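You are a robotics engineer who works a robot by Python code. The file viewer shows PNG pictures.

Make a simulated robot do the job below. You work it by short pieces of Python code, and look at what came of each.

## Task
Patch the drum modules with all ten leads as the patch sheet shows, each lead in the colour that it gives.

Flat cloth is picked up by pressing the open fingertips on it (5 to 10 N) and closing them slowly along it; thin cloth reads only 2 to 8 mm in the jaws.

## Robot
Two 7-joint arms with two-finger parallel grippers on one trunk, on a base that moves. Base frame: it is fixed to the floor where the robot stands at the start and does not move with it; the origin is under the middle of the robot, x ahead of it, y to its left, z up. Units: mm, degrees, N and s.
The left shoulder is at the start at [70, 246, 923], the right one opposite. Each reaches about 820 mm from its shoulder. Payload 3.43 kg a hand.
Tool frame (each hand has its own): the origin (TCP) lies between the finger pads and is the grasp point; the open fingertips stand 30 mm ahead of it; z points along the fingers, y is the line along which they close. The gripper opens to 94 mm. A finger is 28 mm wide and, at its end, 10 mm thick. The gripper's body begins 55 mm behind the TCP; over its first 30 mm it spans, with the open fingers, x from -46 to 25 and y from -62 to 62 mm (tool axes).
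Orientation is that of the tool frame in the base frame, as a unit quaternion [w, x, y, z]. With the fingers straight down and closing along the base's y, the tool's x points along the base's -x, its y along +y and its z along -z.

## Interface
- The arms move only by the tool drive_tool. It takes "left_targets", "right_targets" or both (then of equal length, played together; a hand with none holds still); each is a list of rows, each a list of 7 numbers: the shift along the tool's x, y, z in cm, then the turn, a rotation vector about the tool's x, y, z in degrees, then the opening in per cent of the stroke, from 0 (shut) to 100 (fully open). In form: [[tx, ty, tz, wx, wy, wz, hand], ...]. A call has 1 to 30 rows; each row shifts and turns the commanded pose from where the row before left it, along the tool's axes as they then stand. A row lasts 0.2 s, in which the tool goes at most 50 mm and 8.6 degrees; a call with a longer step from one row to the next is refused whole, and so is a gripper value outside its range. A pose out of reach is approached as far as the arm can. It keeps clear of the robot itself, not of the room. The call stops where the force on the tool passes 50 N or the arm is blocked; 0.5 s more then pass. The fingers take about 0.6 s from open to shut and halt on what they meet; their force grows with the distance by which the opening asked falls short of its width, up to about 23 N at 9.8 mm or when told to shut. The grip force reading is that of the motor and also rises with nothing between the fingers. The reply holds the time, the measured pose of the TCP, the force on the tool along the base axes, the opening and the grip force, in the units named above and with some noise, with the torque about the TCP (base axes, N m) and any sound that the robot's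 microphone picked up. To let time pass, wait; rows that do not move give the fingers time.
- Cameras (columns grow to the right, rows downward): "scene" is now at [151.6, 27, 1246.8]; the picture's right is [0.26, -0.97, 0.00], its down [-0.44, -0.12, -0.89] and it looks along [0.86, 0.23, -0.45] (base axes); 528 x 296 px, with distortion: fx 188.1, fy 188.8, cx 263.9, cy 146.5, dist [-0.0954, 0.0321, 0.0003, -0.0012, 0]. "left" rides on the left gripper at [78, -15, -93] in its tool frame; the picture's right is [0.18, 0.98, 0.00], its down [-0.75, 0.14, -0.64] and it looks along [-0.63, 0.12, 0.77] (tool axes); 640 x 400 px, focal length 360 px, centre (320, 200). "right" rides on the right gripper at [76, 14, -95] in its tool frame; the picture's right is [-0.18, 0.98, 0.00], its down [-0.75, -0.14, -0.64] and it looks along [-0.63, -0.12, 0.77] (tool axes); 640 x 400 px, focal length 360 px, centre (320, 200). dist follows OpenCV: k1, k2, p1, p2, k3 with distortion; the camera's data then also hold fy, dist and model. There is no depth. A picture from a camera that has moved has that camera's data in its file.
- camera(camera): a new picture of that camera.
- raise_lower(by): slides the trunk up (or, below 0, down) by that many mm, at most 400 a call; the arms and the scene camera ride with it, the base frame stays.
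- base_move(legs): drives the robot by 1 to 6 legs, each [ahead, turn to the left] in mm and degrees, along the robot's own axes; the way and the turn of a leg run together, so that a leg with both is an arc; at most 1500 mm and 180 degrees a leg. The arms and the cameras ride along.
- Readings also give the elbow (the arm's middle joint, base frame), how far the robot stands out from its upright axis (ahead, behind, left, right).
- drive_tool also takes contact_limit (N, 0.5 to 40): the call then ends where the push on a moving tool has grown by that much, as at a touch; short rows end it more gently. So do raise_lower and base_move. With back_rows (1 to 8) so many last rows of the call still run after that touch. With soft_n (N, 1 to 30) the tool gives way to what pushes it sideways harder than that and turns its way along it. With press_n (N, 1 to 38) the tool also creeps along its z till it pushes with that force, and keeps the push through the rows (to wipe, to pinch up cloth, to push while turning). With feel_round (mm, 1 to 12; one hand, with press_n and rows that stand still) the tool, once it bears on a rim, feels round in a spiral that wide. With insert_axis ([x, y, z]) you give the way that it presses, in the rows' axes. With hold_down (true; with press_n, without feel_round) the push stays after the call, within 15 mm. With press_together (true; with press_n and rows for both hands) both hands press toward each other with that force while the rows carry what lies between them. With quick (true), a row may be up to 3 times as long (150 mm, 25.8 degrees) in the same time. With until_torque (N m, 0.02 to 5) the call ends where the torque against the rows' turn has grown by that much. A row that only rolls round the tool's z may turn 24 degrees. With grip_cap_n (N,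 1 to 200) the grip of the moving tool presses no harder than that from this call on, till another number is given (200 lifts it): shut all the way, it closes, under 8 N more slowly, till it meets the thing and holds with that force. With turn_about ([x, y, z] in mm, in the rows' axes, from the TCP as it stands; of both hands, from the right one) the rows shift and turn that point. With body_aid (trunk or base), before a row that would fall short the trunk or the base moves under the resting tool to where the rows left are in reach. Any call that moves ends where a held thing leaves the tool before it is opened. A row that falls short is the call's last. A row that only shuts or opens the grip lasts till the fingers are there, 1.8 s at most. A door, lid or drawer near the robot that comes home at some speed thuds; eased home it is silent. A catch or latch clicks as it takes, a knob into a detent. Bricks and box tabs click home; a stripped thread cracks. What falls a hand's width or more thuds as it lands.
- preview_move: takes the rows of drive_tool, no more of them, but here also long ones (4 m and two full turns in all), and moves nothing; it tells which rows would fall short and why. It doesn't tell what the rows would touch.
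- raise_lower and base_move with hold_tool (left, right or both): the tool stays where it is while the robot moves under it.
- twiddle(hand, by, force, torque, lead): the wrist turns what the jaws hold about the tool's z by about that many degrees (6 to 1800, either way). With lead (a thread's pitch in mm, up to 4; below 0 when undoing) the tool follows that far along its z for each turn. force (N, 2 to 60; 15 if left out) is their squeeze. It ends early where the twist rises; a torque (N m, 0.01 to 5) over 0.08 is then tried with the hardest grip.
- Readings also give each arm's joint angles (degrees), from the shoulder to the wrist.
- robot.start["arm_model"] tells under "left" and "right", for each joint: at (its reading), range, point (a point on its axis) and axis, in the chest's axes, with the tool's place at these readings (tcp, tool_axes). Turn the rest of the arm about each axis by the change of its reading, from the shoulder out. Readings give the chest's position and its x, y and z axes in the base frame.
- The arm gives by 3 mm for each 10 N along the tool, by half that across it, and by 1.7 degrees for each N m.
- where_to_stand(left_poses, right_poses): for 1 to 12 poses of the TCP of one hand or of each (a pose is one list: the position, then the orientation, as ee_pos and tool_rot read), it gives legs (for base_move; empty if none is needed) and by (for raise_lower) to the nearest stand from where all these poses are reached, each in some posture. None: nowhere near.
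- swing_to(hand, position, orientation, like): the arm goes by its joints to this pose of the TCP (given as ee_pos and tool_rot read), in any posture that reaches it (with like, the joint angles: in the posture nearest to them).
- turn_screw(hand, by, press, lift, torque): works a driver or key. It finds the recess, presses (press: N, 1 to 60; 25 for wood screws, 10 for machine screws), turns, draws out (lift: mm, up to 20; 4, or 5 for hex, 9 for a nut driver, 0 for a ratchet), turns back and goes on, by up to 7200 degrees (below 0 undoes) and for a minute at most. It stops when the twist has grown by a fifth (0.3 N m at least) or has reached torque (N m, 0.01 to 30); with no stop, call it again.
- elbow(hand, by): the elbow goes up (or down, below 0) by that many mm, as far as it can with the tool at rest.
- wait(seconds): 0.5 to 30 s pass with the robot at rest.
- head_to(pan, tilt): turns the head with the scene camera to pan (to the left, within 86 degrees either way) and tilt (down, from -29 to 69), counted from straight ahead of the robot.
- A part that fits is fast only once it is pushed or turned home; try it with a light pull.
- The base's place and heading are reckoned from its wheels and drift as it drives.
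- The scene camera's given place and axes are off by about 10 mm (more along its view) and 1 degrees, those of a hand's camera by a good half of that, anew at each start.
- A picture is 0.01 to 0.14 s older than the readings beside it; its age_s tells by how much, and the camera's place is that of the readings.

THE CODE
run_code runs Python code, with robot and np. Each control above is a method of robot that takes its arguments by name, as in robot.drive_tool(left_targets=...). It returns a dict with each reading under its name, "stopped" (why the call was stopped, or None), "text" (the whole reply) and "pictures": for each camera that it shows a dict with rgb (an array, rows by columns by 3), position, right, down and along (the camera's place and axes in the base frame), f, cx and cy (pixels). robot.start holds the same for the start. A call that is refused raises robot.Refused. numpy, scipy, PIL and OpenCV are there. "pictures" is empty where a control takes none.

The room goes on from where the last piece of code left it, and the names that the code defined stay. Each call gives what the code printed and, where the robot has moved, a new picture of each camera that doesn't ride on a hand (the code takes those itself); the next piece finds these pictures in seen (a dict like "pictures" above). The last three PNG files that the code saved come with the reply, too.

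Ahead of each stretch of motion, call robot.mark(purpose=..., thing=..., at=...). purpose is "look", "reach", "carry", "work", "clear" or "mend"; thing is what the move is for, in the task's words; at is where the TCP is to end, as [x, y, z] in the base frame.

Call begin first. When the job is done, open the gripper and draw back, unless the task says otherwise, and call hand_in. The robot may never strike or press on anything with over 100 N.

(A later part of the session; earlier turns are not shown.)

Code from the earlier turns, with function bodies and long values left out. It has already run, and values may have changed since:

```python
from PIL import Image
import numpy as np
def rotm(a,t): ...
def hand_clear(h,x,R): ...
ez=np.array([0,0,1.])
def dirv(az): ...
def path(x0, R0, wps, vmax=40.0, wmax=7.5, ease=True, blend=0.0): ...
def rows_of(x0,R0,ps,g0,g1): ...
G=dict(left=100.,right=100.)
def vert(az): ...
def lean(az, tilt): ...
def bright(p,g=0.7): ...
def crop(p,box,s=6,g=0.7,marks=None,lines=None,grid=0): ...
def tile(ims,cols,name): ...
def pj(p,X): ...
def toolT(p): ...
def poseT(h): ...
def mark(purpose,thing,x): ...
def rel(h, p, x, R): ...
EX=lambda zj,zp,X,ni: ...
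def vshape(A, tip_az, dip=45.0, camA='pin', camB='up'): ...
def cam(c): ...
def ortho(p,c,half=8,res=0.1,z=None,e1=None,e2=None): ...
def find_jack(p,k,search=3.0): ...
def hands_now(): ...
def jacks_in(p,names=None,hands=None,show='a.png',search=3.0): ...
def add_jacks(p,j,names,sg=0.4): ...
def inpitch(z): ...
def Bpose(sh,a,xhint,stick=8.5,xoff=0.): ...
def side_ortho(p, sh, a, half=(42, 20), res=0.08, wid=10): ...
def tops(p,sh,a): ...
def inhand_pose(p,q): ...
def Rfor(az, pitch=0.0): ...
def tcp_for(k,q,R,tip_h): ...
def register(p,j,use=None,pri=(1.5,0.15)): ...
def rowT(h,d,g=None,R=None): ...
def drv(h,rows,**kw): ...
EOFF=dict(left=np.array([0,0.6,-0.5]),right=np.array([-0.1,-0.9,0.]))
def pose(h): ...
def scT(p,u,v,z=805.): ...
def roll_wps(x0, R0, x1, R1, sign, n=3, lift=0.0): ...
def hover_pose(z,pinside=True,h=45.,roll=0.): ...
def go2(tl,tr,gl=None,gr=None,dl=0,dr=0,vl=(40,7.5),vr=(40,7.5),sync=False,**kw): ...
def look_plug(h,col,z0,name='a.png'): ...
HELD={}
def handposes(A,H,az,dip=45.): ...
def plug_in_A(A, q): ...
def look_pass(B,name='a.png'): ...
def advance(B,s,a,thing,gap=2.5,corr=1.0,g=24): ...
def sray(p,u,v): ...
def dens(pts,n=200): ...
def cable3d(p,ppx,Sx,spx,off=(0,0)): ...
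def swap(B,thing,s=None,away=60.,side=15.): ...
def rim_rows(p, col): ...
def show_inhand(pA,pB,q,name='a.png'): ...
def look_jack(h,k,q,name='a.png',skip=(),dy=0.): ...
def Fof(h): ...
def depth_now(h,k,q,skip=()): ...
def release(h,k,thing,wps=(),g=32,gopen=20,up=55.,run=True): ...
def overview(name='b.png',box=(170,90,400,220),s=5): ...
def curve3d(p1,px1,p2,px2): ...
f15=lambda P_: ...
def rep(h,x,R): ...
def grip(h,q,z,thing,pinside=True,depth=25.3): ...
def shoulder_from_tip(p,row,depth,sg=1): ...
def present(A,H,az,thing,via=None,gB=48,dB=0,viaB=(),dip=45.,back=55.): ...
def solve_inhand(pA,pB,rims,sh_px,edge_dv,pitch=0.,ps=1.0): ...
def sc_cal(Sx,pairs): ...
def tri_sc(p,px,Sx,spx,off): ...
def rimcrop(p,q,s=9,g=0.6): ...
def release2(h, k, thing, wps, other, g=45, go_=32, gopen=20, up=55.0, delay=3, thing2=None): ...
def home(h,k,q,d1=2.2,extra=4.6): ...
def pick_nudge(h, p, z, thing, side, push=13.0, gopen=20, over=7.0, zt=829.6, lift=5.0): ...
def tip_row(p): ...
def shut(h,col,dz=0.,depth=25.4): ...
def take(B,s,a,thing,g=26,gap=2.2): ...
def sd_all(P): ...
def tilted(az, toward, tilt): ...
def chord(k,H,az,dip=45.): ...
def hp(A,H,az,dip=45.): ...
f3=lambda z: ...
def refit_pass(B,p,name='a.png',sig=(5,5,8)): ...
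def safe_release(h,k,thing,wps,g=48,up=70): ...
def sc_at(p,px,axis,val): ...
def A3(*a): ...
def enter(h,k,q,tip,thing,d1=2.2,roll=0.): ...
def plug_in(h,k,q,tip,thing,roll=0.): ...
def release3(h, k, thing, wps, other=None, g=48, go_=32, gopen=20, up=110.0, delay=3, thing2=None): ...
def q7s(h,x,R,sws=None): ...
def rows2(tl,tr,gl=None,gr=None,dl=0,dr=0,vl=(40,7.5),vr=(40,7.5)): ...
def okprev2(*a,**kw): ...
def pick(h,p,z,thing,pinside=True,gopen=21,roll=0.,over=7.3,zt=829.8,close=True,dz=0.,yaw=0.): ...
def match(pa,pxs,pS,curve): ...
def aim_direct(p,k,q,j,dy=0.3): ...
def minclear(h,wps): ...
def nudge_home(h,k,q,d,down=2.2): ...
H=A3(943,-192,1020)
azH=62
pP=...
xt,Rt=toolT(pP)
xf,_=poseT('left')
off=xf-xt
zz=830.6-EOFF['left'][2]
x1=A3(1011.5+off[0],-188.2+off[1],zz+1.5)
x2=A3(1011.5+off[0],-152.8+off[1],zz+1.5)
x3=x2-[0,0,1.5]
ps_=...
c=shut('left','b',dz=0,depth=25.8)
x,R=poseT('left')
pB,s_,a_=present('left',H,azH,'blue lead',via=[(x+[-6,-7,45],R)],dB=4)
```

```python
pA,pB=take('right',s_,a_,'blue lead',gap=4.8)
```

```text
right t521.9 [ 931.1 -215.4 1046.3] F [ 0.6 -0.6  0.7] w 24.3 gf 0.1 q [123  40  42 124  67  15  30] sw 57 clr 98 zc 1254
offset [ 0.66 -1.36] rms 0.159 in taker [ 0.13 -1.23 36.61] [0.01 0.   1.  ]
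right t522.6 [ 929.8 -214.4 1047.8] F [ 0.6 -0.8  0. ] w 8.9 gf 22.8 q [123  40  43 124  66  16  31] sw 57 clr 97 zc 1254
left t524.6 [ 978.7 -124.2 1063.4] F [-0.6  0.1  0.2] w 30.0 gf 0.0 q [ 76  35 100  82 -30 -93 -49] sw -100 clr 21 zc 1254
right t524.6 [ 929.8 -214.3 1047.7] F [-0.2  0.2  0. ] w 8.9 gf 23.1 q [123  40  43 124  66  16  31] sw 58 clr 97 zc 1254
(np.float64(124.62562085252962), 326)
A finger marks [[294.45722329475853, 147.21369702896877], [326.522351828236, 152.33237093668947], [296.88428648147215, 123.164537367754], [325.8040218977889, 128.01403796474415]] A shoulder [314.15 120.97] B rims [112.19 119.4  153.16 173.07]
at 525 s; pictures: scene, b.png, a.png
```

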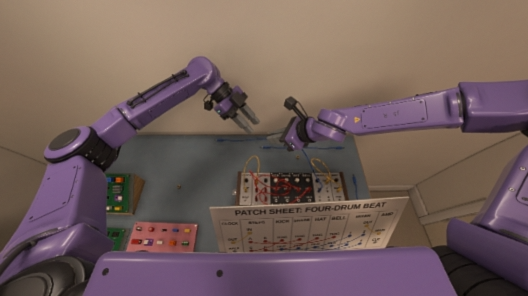

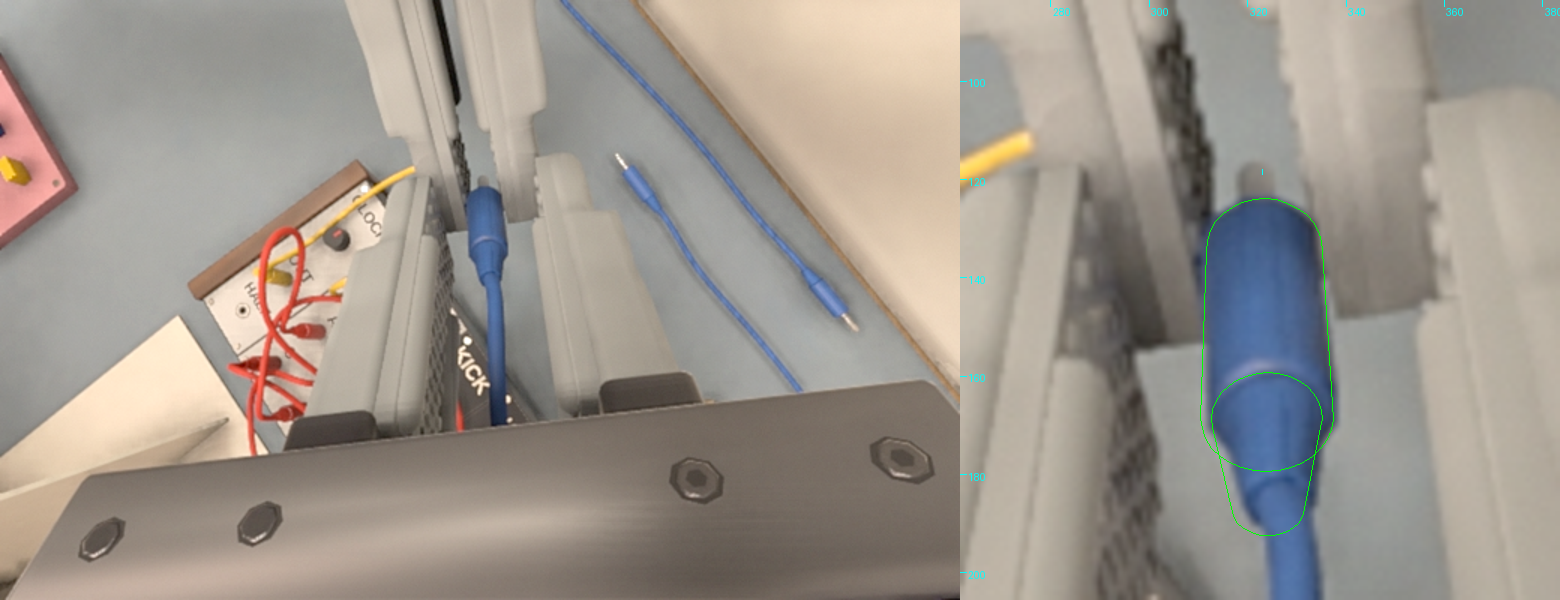

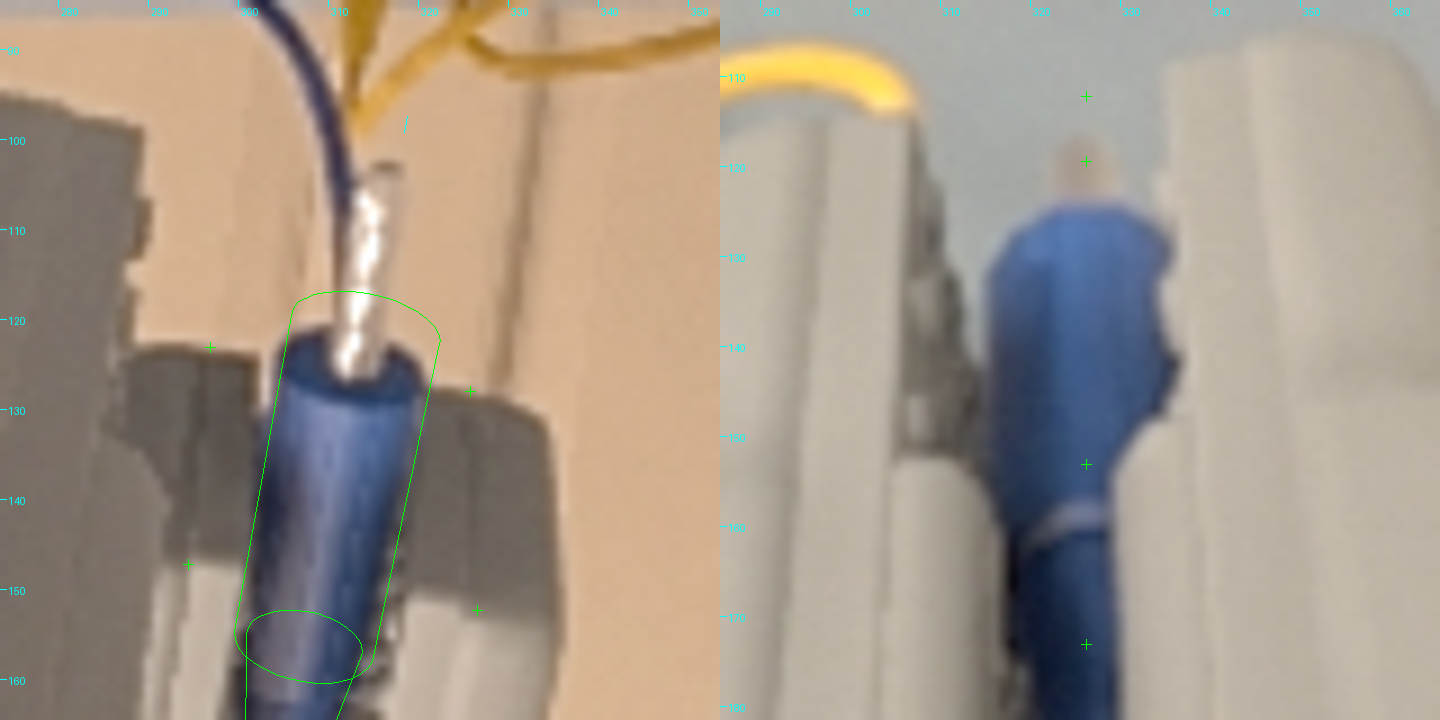

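```python
q=solve_inhand(pA,pB,[116.3,124.2,160.0,None],125.3,-0.5)
k='KO';Ri=Rfor(190,q[2]);xh=tcp_for(k,q,Ri,9)
wR=[(A3(905,-218,1055),tilted(118,62,22)),(A3(865,-221,1045),tilted(172,150,6)),(A3(816,-219,998),tilted(190,180,9)),(xh+[3,0,48],tilted(190,180,5)),(xh+[0,0,22],tilted(190,180,2)),(xh,Ri)]
z0=[1042.6,-171.5,89];xL,RL=hover_pose(z0,h=60,roll=-6)
wL=[(A3(1005,-140,1010),lean(78,-18)),(xL+[-4,4,45],RL),(xL,RL)]
print(minclear('right',wR),minclear('left',wL),hand_clear('right',xh-[0,0,24],Ri),q7s('left',xL-[0,0,60],RL))
if okprev2(wL,wR,dl=12,vr=(30,7.5)) and minclear('right',wR)[0]>24:
    mark('carry','blue lead',xh)
    go2(wL,wR,gl=32,gr=0,dl=12,vr=(30,7.5))
    pJ,tip,j=look_jack('right',k,q,dy=0.1);rimcrop(pJ,q).save('c.png');ps=overview()
    if k in j: print(aim_direct(pJ,k,q,j,0.1))
```

```text
in hand [-0.39 37.19  0.47] res [-0.08  0.23 -0.34  0.05  0.47]
(np.float64(29.4), 37, 42) (np.float64(18.5), 0, 18) 47.39518616616691 -119:-13(c51 m27) -102:-12(c51 m29) -84:-12(c51 m27) -66:-15(c51 m24) -48:-20(c51 m18) -29:-29(c51 m11)
preview2: every row is in reach
left t529.8 [1034.  -164.3  890.3] F [ 0.4  0.6 -0.1] w 30.0 gf 0.1 q [ 79   9  76  65 -76 -80  -8] sw -83 clr 47 zc 1253
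right t529.8 [ 785.  -219.   905.5] F [-0.8 -0.2  0. ] w 8.9 gf 22.7 q [115   5  41 122  78  44 -96] sw 44 clr 43 zc 1253
{'HALF': ([-0.8, 0.3], 0.66), 'SO': ([-1.0, 0.6], 1.11), 'HO': ([-1.6, 0.2], 1.18), 'BO': ([-1.3, 0.2], 1.07)}
aim KO [-1.4  0.9] 1.01
used ['HALF', 'SO', 'HO', 'BO', 'KO'] e [ 1.1  -1.35 -0.11  0.18 -0.02  0.22] rms 0.45 tip-jack [-1.48 -1.84  9.  ] axis [ 0. -0. -1.] front row 124.9 model [116.2 124.2 159.8 180.6]
[-1.23 -2.12  9.15]
at 530 s; pictures: scene, a.png, c.png, b.png
```

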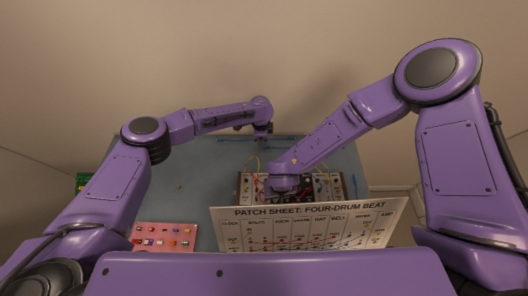

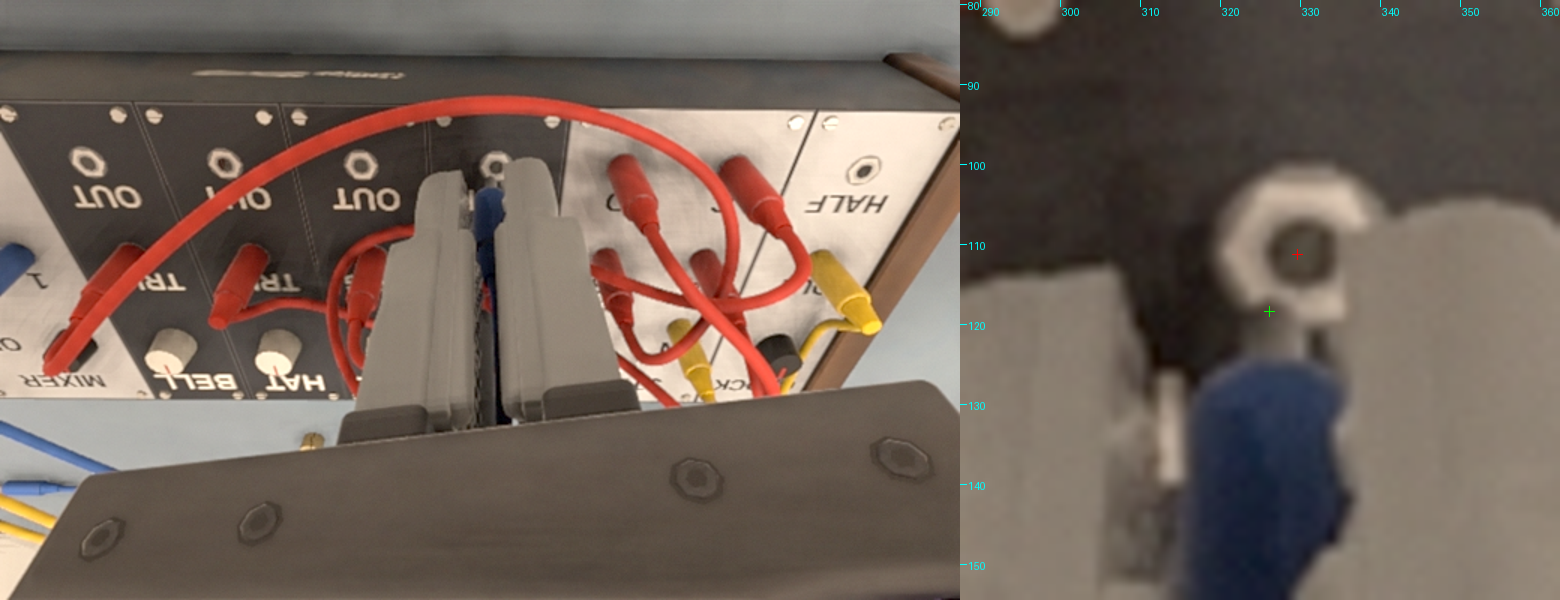

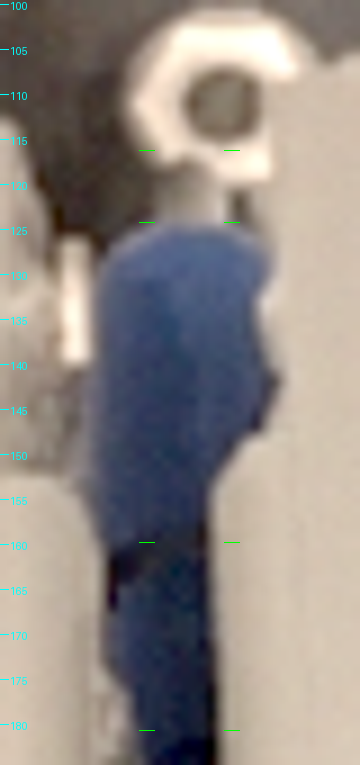

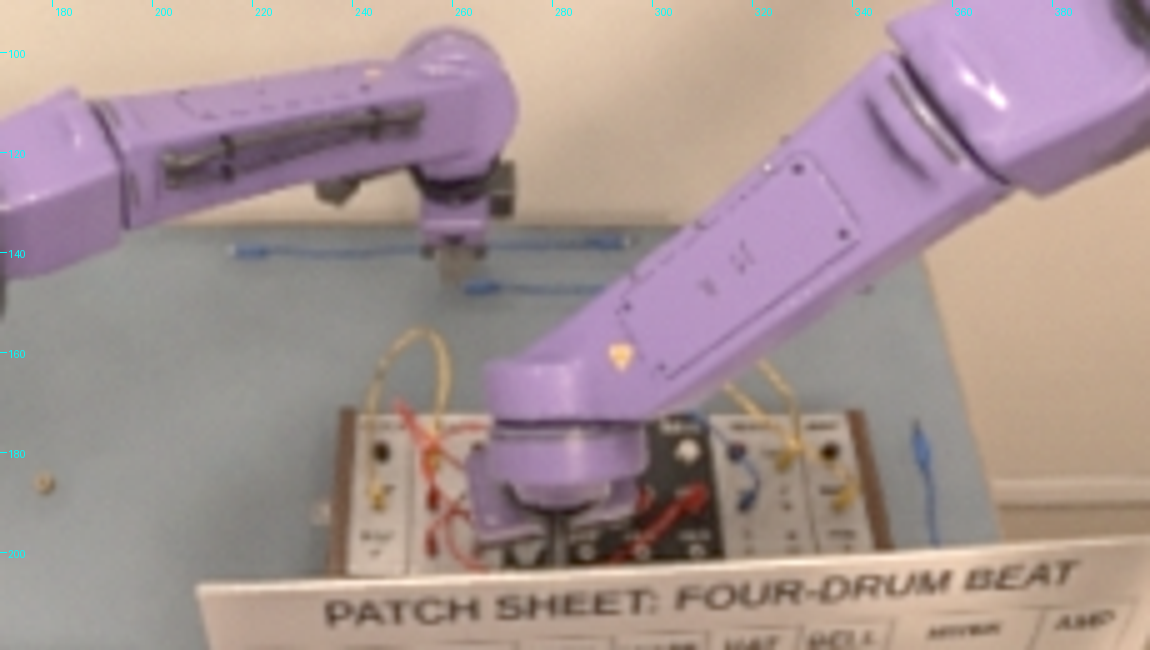

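```python
q=[q[0]-0.25,q[1],q[2]]
ok=plug_in('right',k,q,np.array([-1.05,-1.7,9.1]),'blue lead')
pP,zP=look_plug('left','b',z0)
```

```text
right t531.3 [ 786.  -217.   893.5] F [0.1 2.5 1.4] w 8.9 gf 23.3 q [114   4  40 121  77  44 -95] sw 44 clr 46 zc 1255
  mean F [-0.77  2.16  1.38]
  tip-jack [ 0.32 -0.08 -3.68] ['SO', 'HO', 'BO'] front row 125.0
right t533.0 [ 785.5 -216.8  882.5] F [-2.4 -0.8 18.3] w 8.9 gf 22.9 q [112   3  39 119  76  43 -93] sw 44 clr 50 zc 1254
   >> None ['heard: snap']
  mean F [-1.81 -0.36 18.61]
  tip-jack [  0.23  -0.2  -14.97] ['SO', 'HO', 'BO'] front row 104.2
HOME
plug [1041.82 -172.92   88.86] rms 0.126 moved [-0.78 -1.42 -0.14]
at 533 s; pictures: scene, c.png, a.png
```

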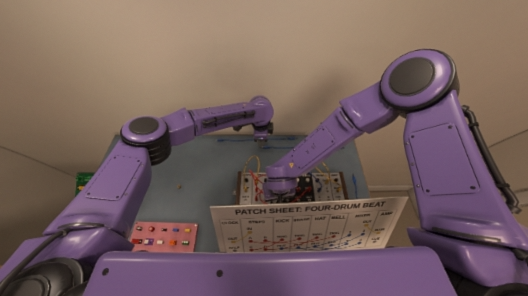

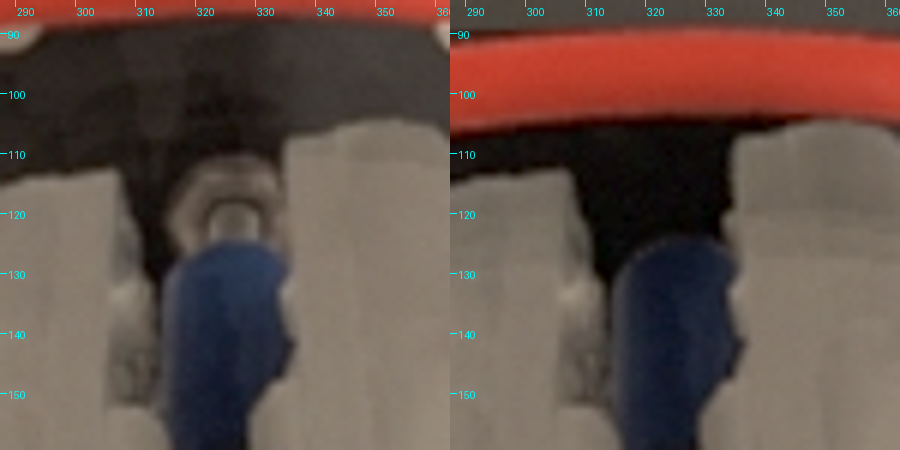

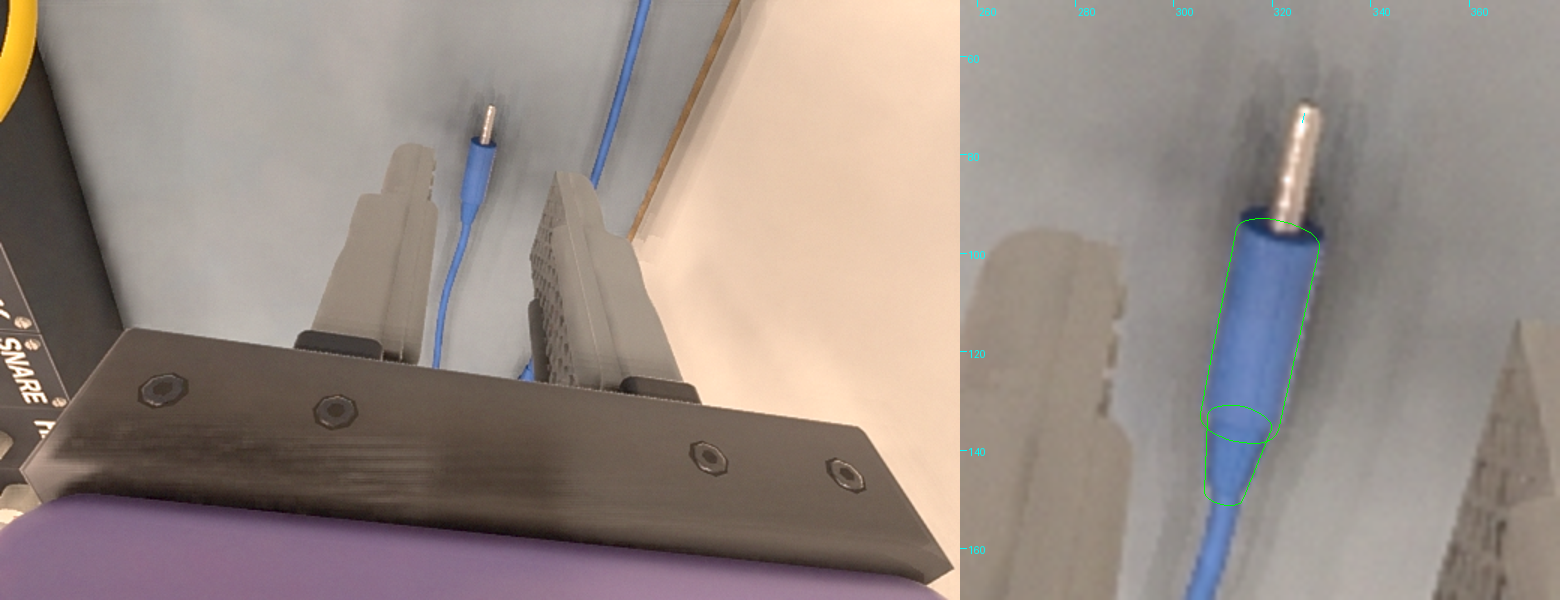

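```python
H=A3(1008,-165,1168);azH=90
a,(xA,RA),(xB,RB)=hp('left',H,azH)
xr,Rr=poseT('right');w0=(A3(862,-228,1060),vert(178))
wR=[(xr+[0,0,50],Rr),(xr+[30,-3,112],tilted(188,180,4)),w0]+roll_wps(*w0,xB-115*a+[-10,0,0],RB,+1,n=3,lift=25)
mc=minclear('right',wR);print(mc)
if mc[0]>24:
  r=release3('right','KO','blue lead',wR)
  if r:
    pP,zP=look_plug('left','b',zP);zP2=zP+np.r_[dirv(zP[2])[:2]*0.8,0]
    c=pick('left',pP,zP2,'blue lead',gopen=19,over=8.0,roll=-5,close=False);ps=overview()
```

```text
(np.float64(27.2), 3, 39)
right preview: every row is in reach
right t538.4 [1000.  -274.6 1278.4] F [-1.2 -0.8  0.5] w 45.1 gf 0.2 q [132  42  58  89 138  76 -83] sw 66 clr 62 zc 1253
plug [1042.18 -172.12   88.71] rms 0.122 moved [ 0.36  0.8  -0.15]
left t539.6 [1040.2 -166.2  832.1] F [ 0.8 -0.9  2. ] w 18.2 gf 0.0 q [ 72   3  75  52 -79 -75 -16] sw -85 clr 41 zc 1255
NOT CLOSED
at 540 s; pictures: scene, a.png, b.png
```

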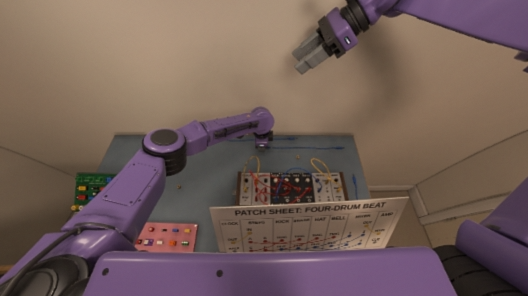

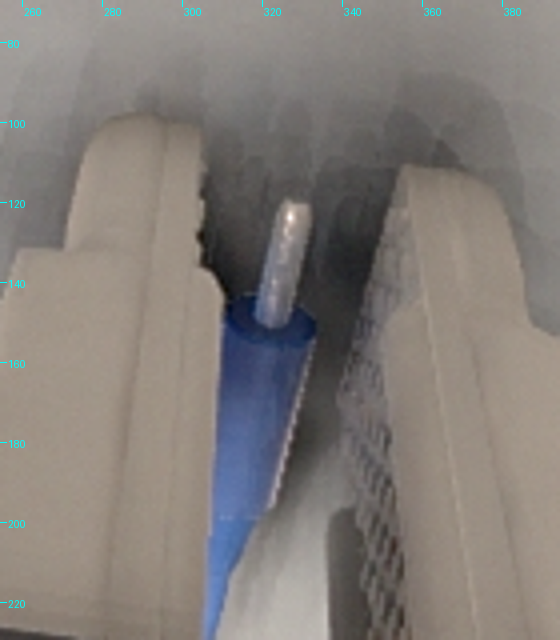

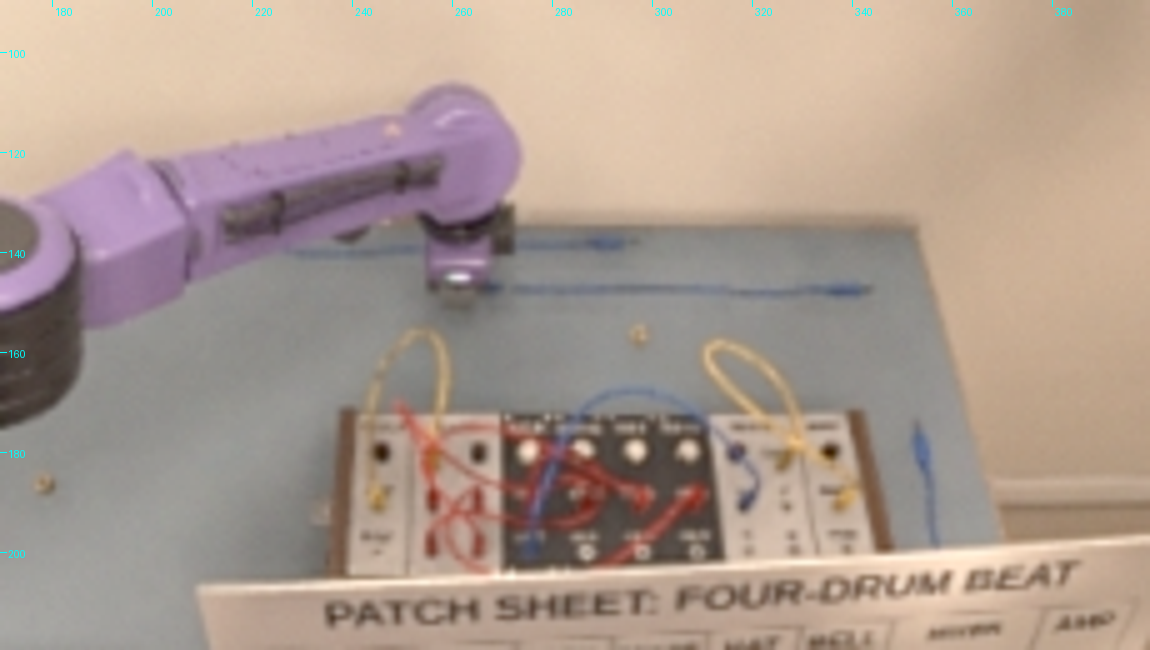

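```python
c=shut('left','b',dz=0.0,depth=27.0)
```

```text
left t540.6 [1039.6 -165.8  831.2] F [-1.1  0.   0.8] w 8.6 gf 23.1 q [ 72   3  75  52 -79 -75 -16] sw -85 clr 40 zc 1255
at 541 s; pictures: scene, c.png
```

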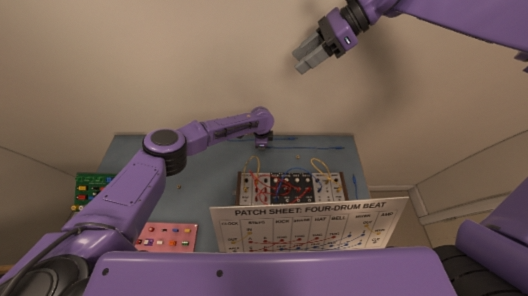

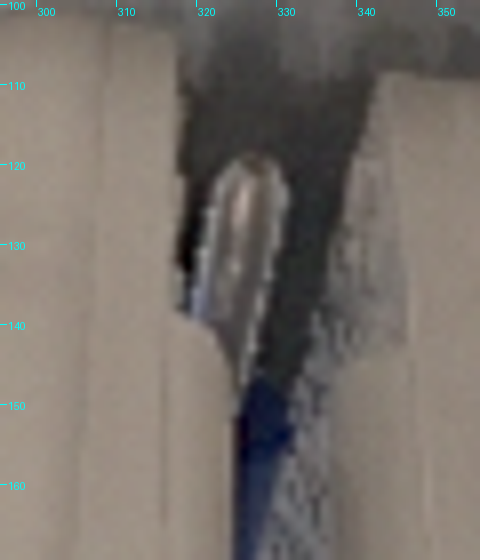

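```python
HELD['left']['s']=np.array([shoulder_from_tip(c,118.5,26.8),0,26.8]);print(HELD['left'])
x,R=poseT('left');Ro=lambda d:rotm(dirv(90),np.radians(d))
via=[(x+[-3,-5,60],R),(A3(1032,-172,1010),Ro(-5)@lean(90,-15)),(A3(1024,-165,1125),Ro(-3)@lean(90,-35))]
print(minclear('left',via+[handposes('left',H,azH)[2]]))
pB,s_,a_=present('left',H,azH,'blue lead',via=via,dB=10);ps=overview(box=(170,60,400,220))
```

```text
{'s': array([-4.31,  0.  , 26.8 ]), 'sg': 1, 'col': 'b'}
(np.float64(24.2), 0, 25)
left preview: every row is in reach
right preview: every row is in reach
left t543.8 [1005.5 -143.  1184. ] F [ 0.7 -0.8  0. ] w 8.6 gf 23.2 q [ 87  39 104  92 -42 -78 -18] sw -100 clr 58 zc 1250
right t543.8 [1008.4 -231.7 1233.6] F [-0.6  0.6 -0.1] w 45.1 gf 0.1 q [128  37  58  89 140  66 -79] sw 63 clr 55 zc 1250
offset [0.09 1.03] rms 0.105 in taker [ 0.7  -2.82 94.81] [-0.   -0.01  1.  ]
at 547 s; pictures: scene, a.png, b.png
```

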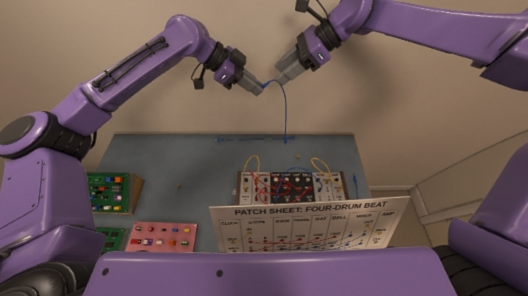

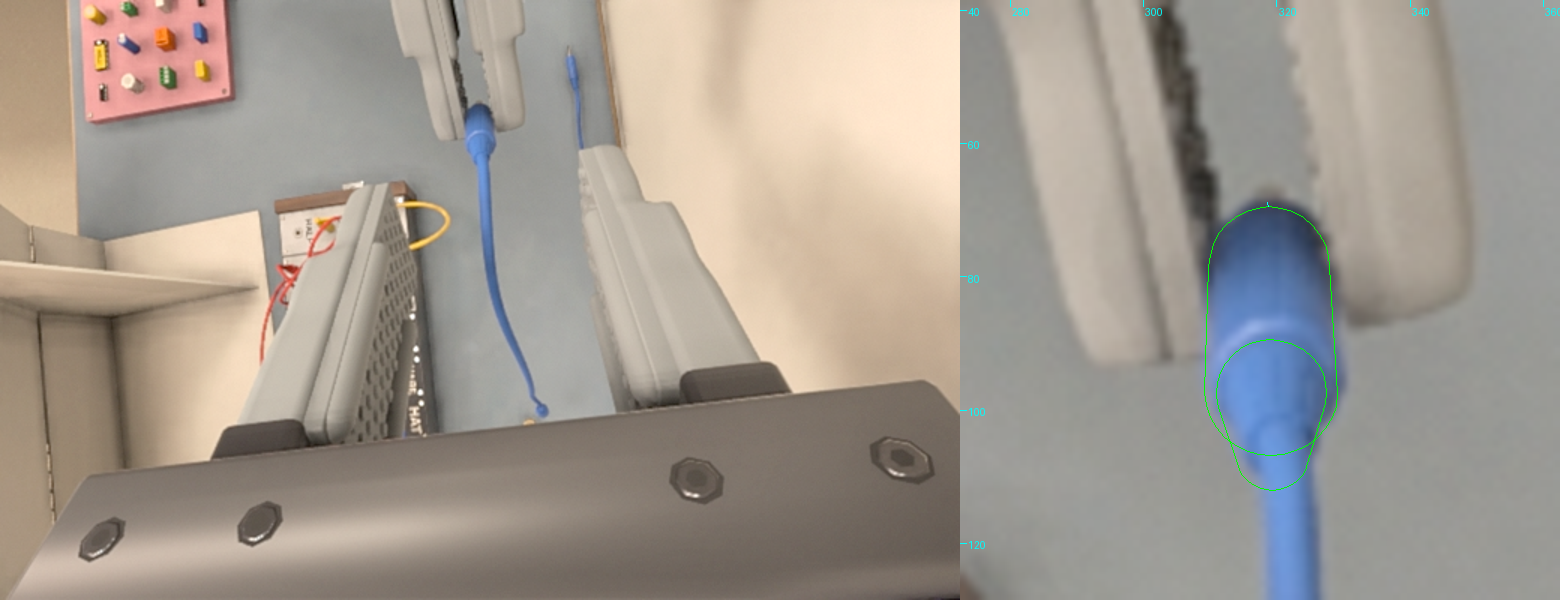

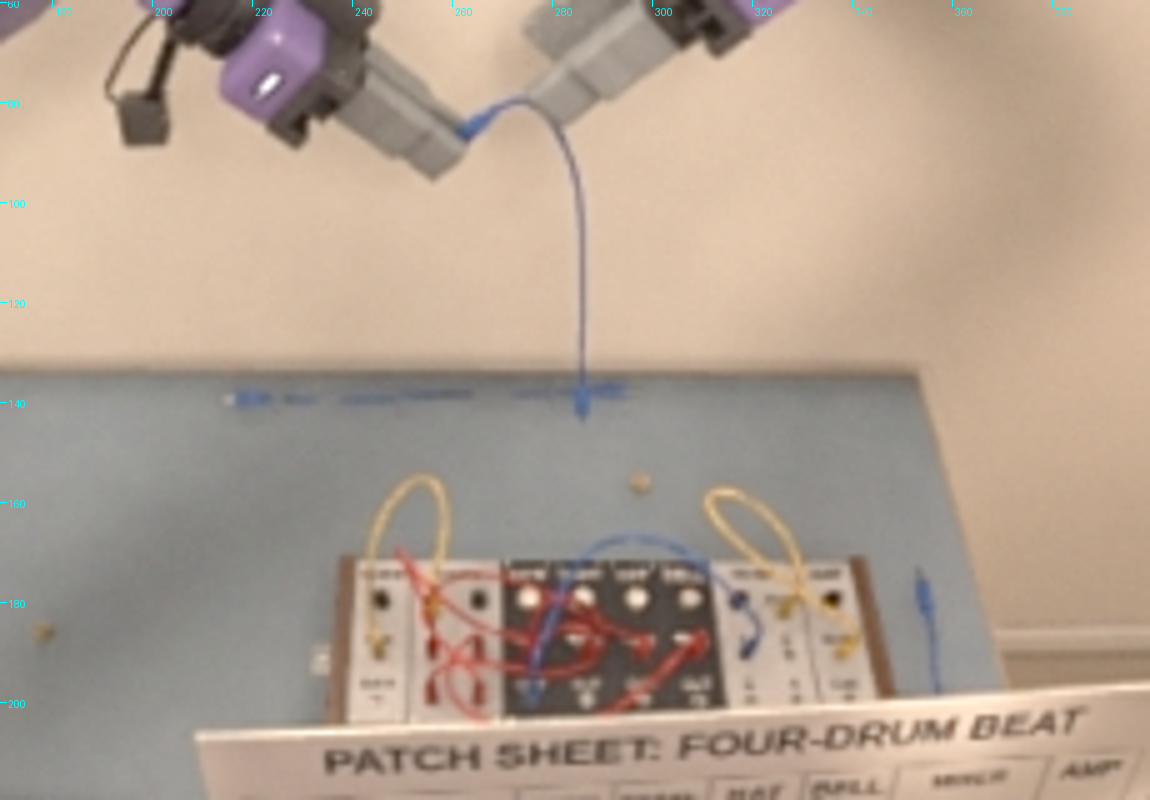

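```python
pA,pB=take('right',s_,a_,'blue lead',gap=3.0)
```

```text
right t548.2 [1005.2 -192.6 1195.1] F [ 0.3  1.  -0.1] w 24.6 gf 0.0 q [123  32  58  90 141  58 -76] sw 61 clr 57 zc 1252
offset [0.47 1.68] rms 0.135 in taker [-0.91  0.87 40.09] [-0.  0.  1.]
right t549.5 [1006. -192. 1196.] F [ 0.5 -0.4  0.5] w 8.6 gf 23.2 q [123  32  58  90 141  58 -76] sw 61 clr 56 zc 1252
left t551.2 [1005.9  -89.  1215.5] F [ 0.4  0.5 -0.3] w 29.8 gf 0.1 q [ 90  46 105  92 -34 -85 -20] sw -100 clr 58 zc 1252
right t551.2 [1005.9 -192.1 1195.8] F [-0.4  0.2 -0.7] w 8.6 gf 23.5 q [123  32  58  90 141  58 -76] sw 61 clr 56 zc 1252
(np.float64(120.78377835637394), 326)
A finger marks [[295.8488351424876, 140.09001507114212], [327.8084542149478, 145.18827706805104], [297.81728260925337, 116.67772726573214], [326.6599582744814, 121.51670265137363]] A shoulder [315.31 114.01] B rims [112.19 119.4  153.16 173.07]
at 551 s; pictures: scene, b.png, a.png
```

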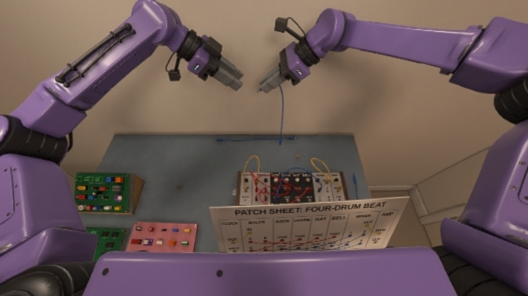

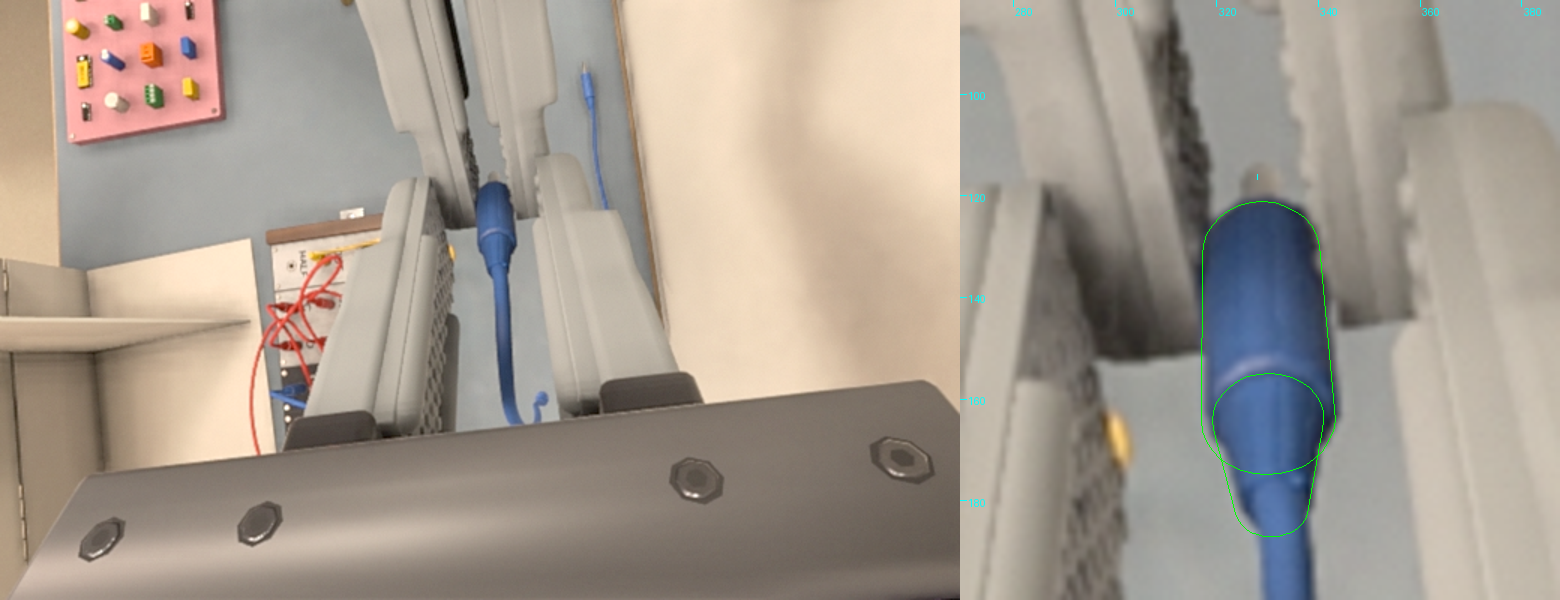

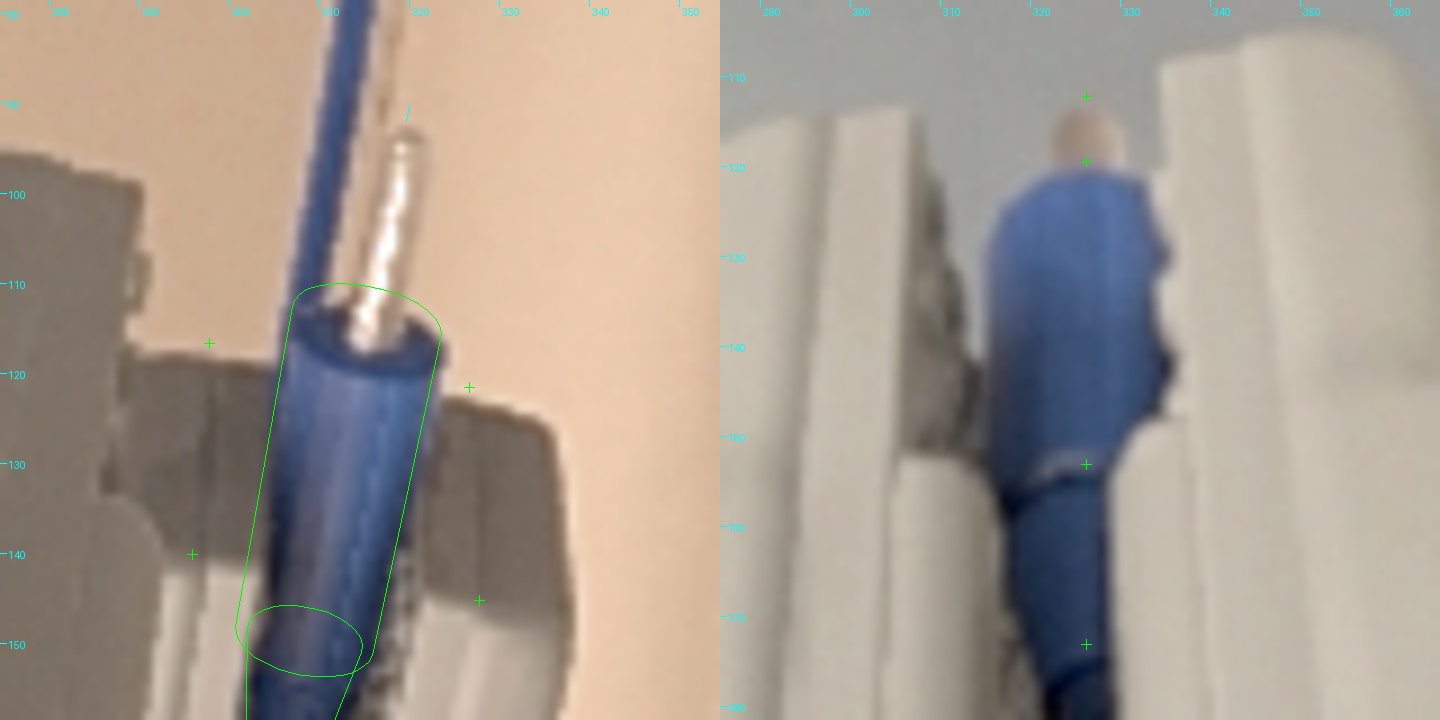

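```python
q=solve_inhand(pA,pB,[112.9,120.3,154.2,174.8],116.2,1.2)
k='M2';Ri=Rfor(222,q[2]);xh=tcp_for(k,q,Ri,9)
wR=[(A3(980,-200,1187),tilted(135,90,24)),(A3(948,-203,1157),tilted(174,90,8)),(A3(928,-205,1114),vert(194)),(A3(885,-295,1050),vert(206)),(A3(845,-372,1005),tilted(214,200,4)),(xh+[4,5,55],tilted(219,200,2)),(xh,Ri)]
wL=[(A3(990,-50,1150),lean(82,-30)),(A3(990,-70,1010),lean(66,-12))]
mc=minclear('right',wR);print(mc,hand_clear('right',xh-[0,0,24],Ri),minclear('left',wL))
if okprev2(wL,wR,dl=8,vr=(28,7.5)) and mc[0]>24:
    mark('carry','blue lead',xh)
    go2(wL,wR,gl=32,gr=0,dl=8,vr=(28,7.5))
    pJ,tip,j=look_jack('right',k,q,dy=0.25);rimcrop(pJ,q).save('c.png');ps=overview()
    if k in j: print(aim_direct(pJ,k,q,j,0.25))
```

```text
in hand [-0.05 39.85  0.16] res [-0.02 -0.01  0.43 -0.38  0.03  0.16]
(np.float64(49.8), 3, 52) 47.61534369135083 (np.float64(50.9), 11, 16)
preview2: every row is in reach
left t557.4 [ 988.8  -69.2 1009.4] F [-0.5  0.7 -0.6] w 29.8 gf 0.0 q [ 82  36  91  91 -56 -97 -32] sw -92 clr 57 zc 1252
right t557.4 [ 820.  -414.4  908.4] F [-0.5 -0.2  0.3] w 8.6 gf 23.0 q [ 125   44   20  130   70   47 -161] sw 48 clr 45 zc 1252
{'SO': ([-0.1, 1.7], 1.38), 'HO': ([-0.2, 1.6], 1.38), 'BO': ([0.0, 1.2], 1.13), 'M3': ([-0.2, 1.2], 0.76), 'M4': ([0.1, 1.1], 0.77)}
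aim M2 [-0.5  1. ] 0.67
used ['SO', 'HO', 'BO', 'M3', 'M4', 'M2'] e [-0.02 -0.67  0.16 -0.17 -0.04 -0.03] rms 0.32 tip-jack [ 2.14 -1.77  8.72] axis [-0.  0. -1.] front row 120.7 model [112.8 120.2 154.4 174.5]
[ 2.54 -1.63  8.64]
at 559 s; pictures: scene, a.png, c.png, b.png
```

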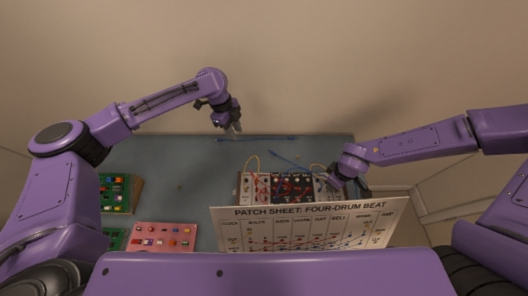

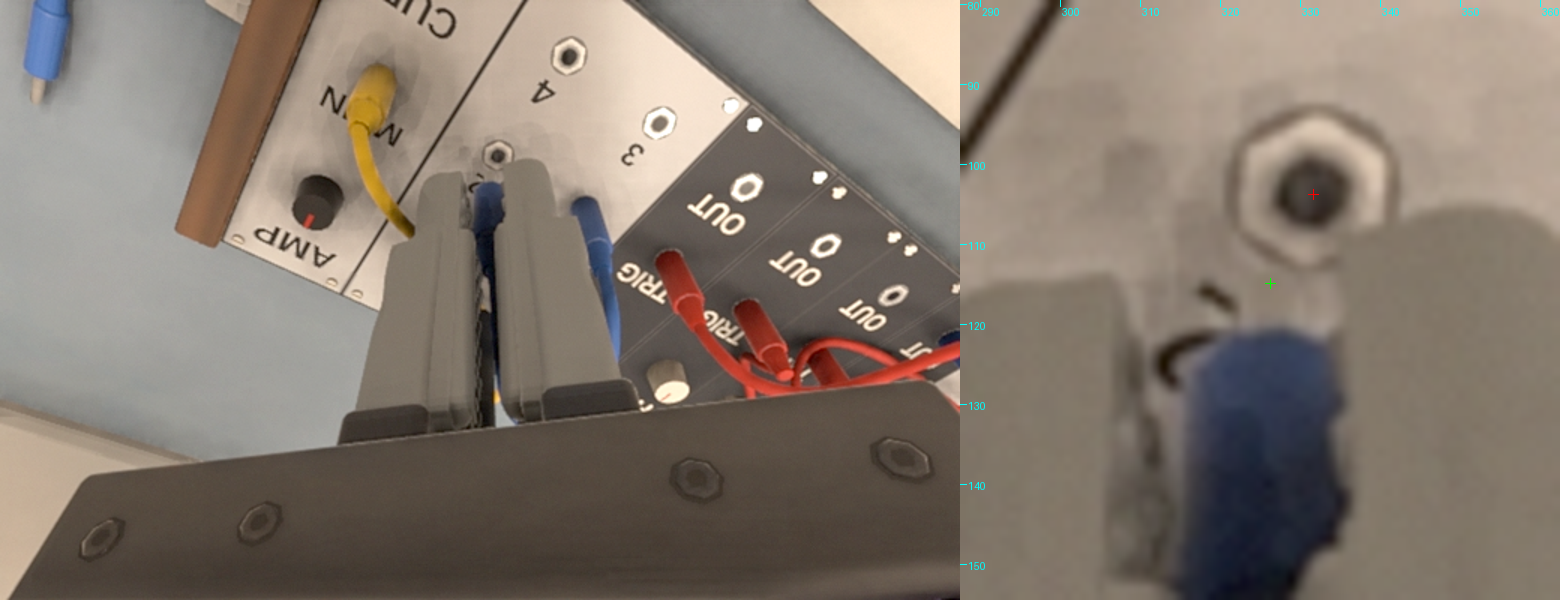

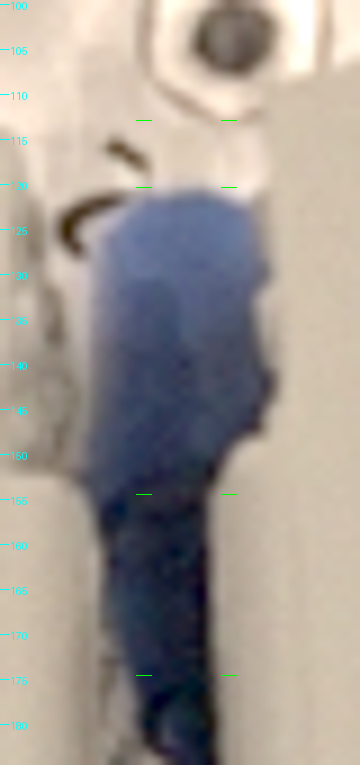

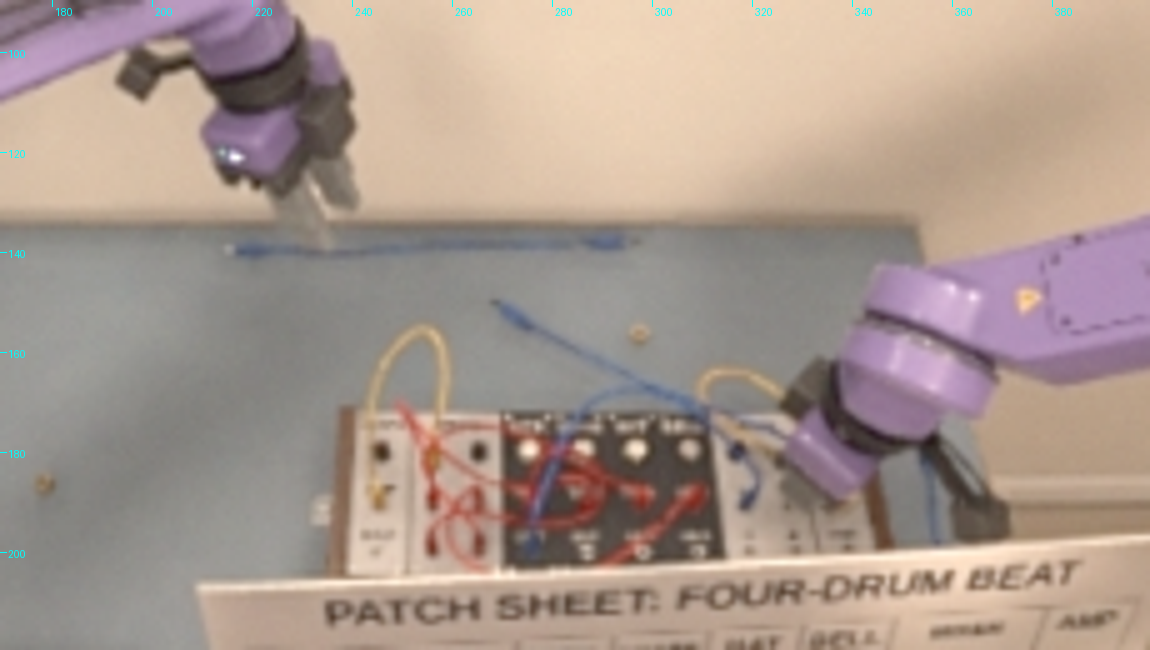

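```python
q=[q[0]-0.15,q[1],q[2]]
ok=plug_in('right',k,q,np.array([2.3,-1.55,8.7]),'blue lead')
ps=cam('scene');pl=cam('left')
sh=scT(ps,269.5,150.6);re=scT(ps,276,154.8);az0=np.degrees(np.arctan2(*(sh-re)[1::-1]));print(sh,re,az0)
c0=pj(pl,sh)[0].astype(int);tile([Image.fromarray(bright(pl)).resize((960,600)),crop(pl,(c0[0]-50,c0[1]-50,c0[0]+50,c0[1]+50),6,grid=10)],2,'a.png')
```

```text
right t560.5 [ 817.2 -413.2  897.4] F [1.7 0.4 0.6] w 8.6 gf 22.2 q [ 123   43   20  129   68   46 -159] sw 47 clr 42 zc 1252
  mean F [ 0.12 -0.47 -0.05]
  tip-jack [-0.17  0.1  -2.14] ['SO', 'HO', 'BO', 'M3', 'M4'] front row 120.7
right t562.2 [ 817.2 -413.1  885. ] F [-0.  -2.1 15.6] w 8.6 gf 23.0 q [ 120   42   20  128   65   45 -156] sw 47 clr 42 zc 1252
   >> None ['heard: snap']
  mean F [ 0.05 -2.65 15.35]
  tip-jack [ -0.09  -0.19 -14.48] ['SO', 'HO', 'BO', 'M3', 'M4'] front row 120.6
HOME
[1024.14 -199.16  805.  ] [1002.64 -227.47  805.  ] 52.78538725736774
at 562 s; pictures: scene, c.png, a.png
```

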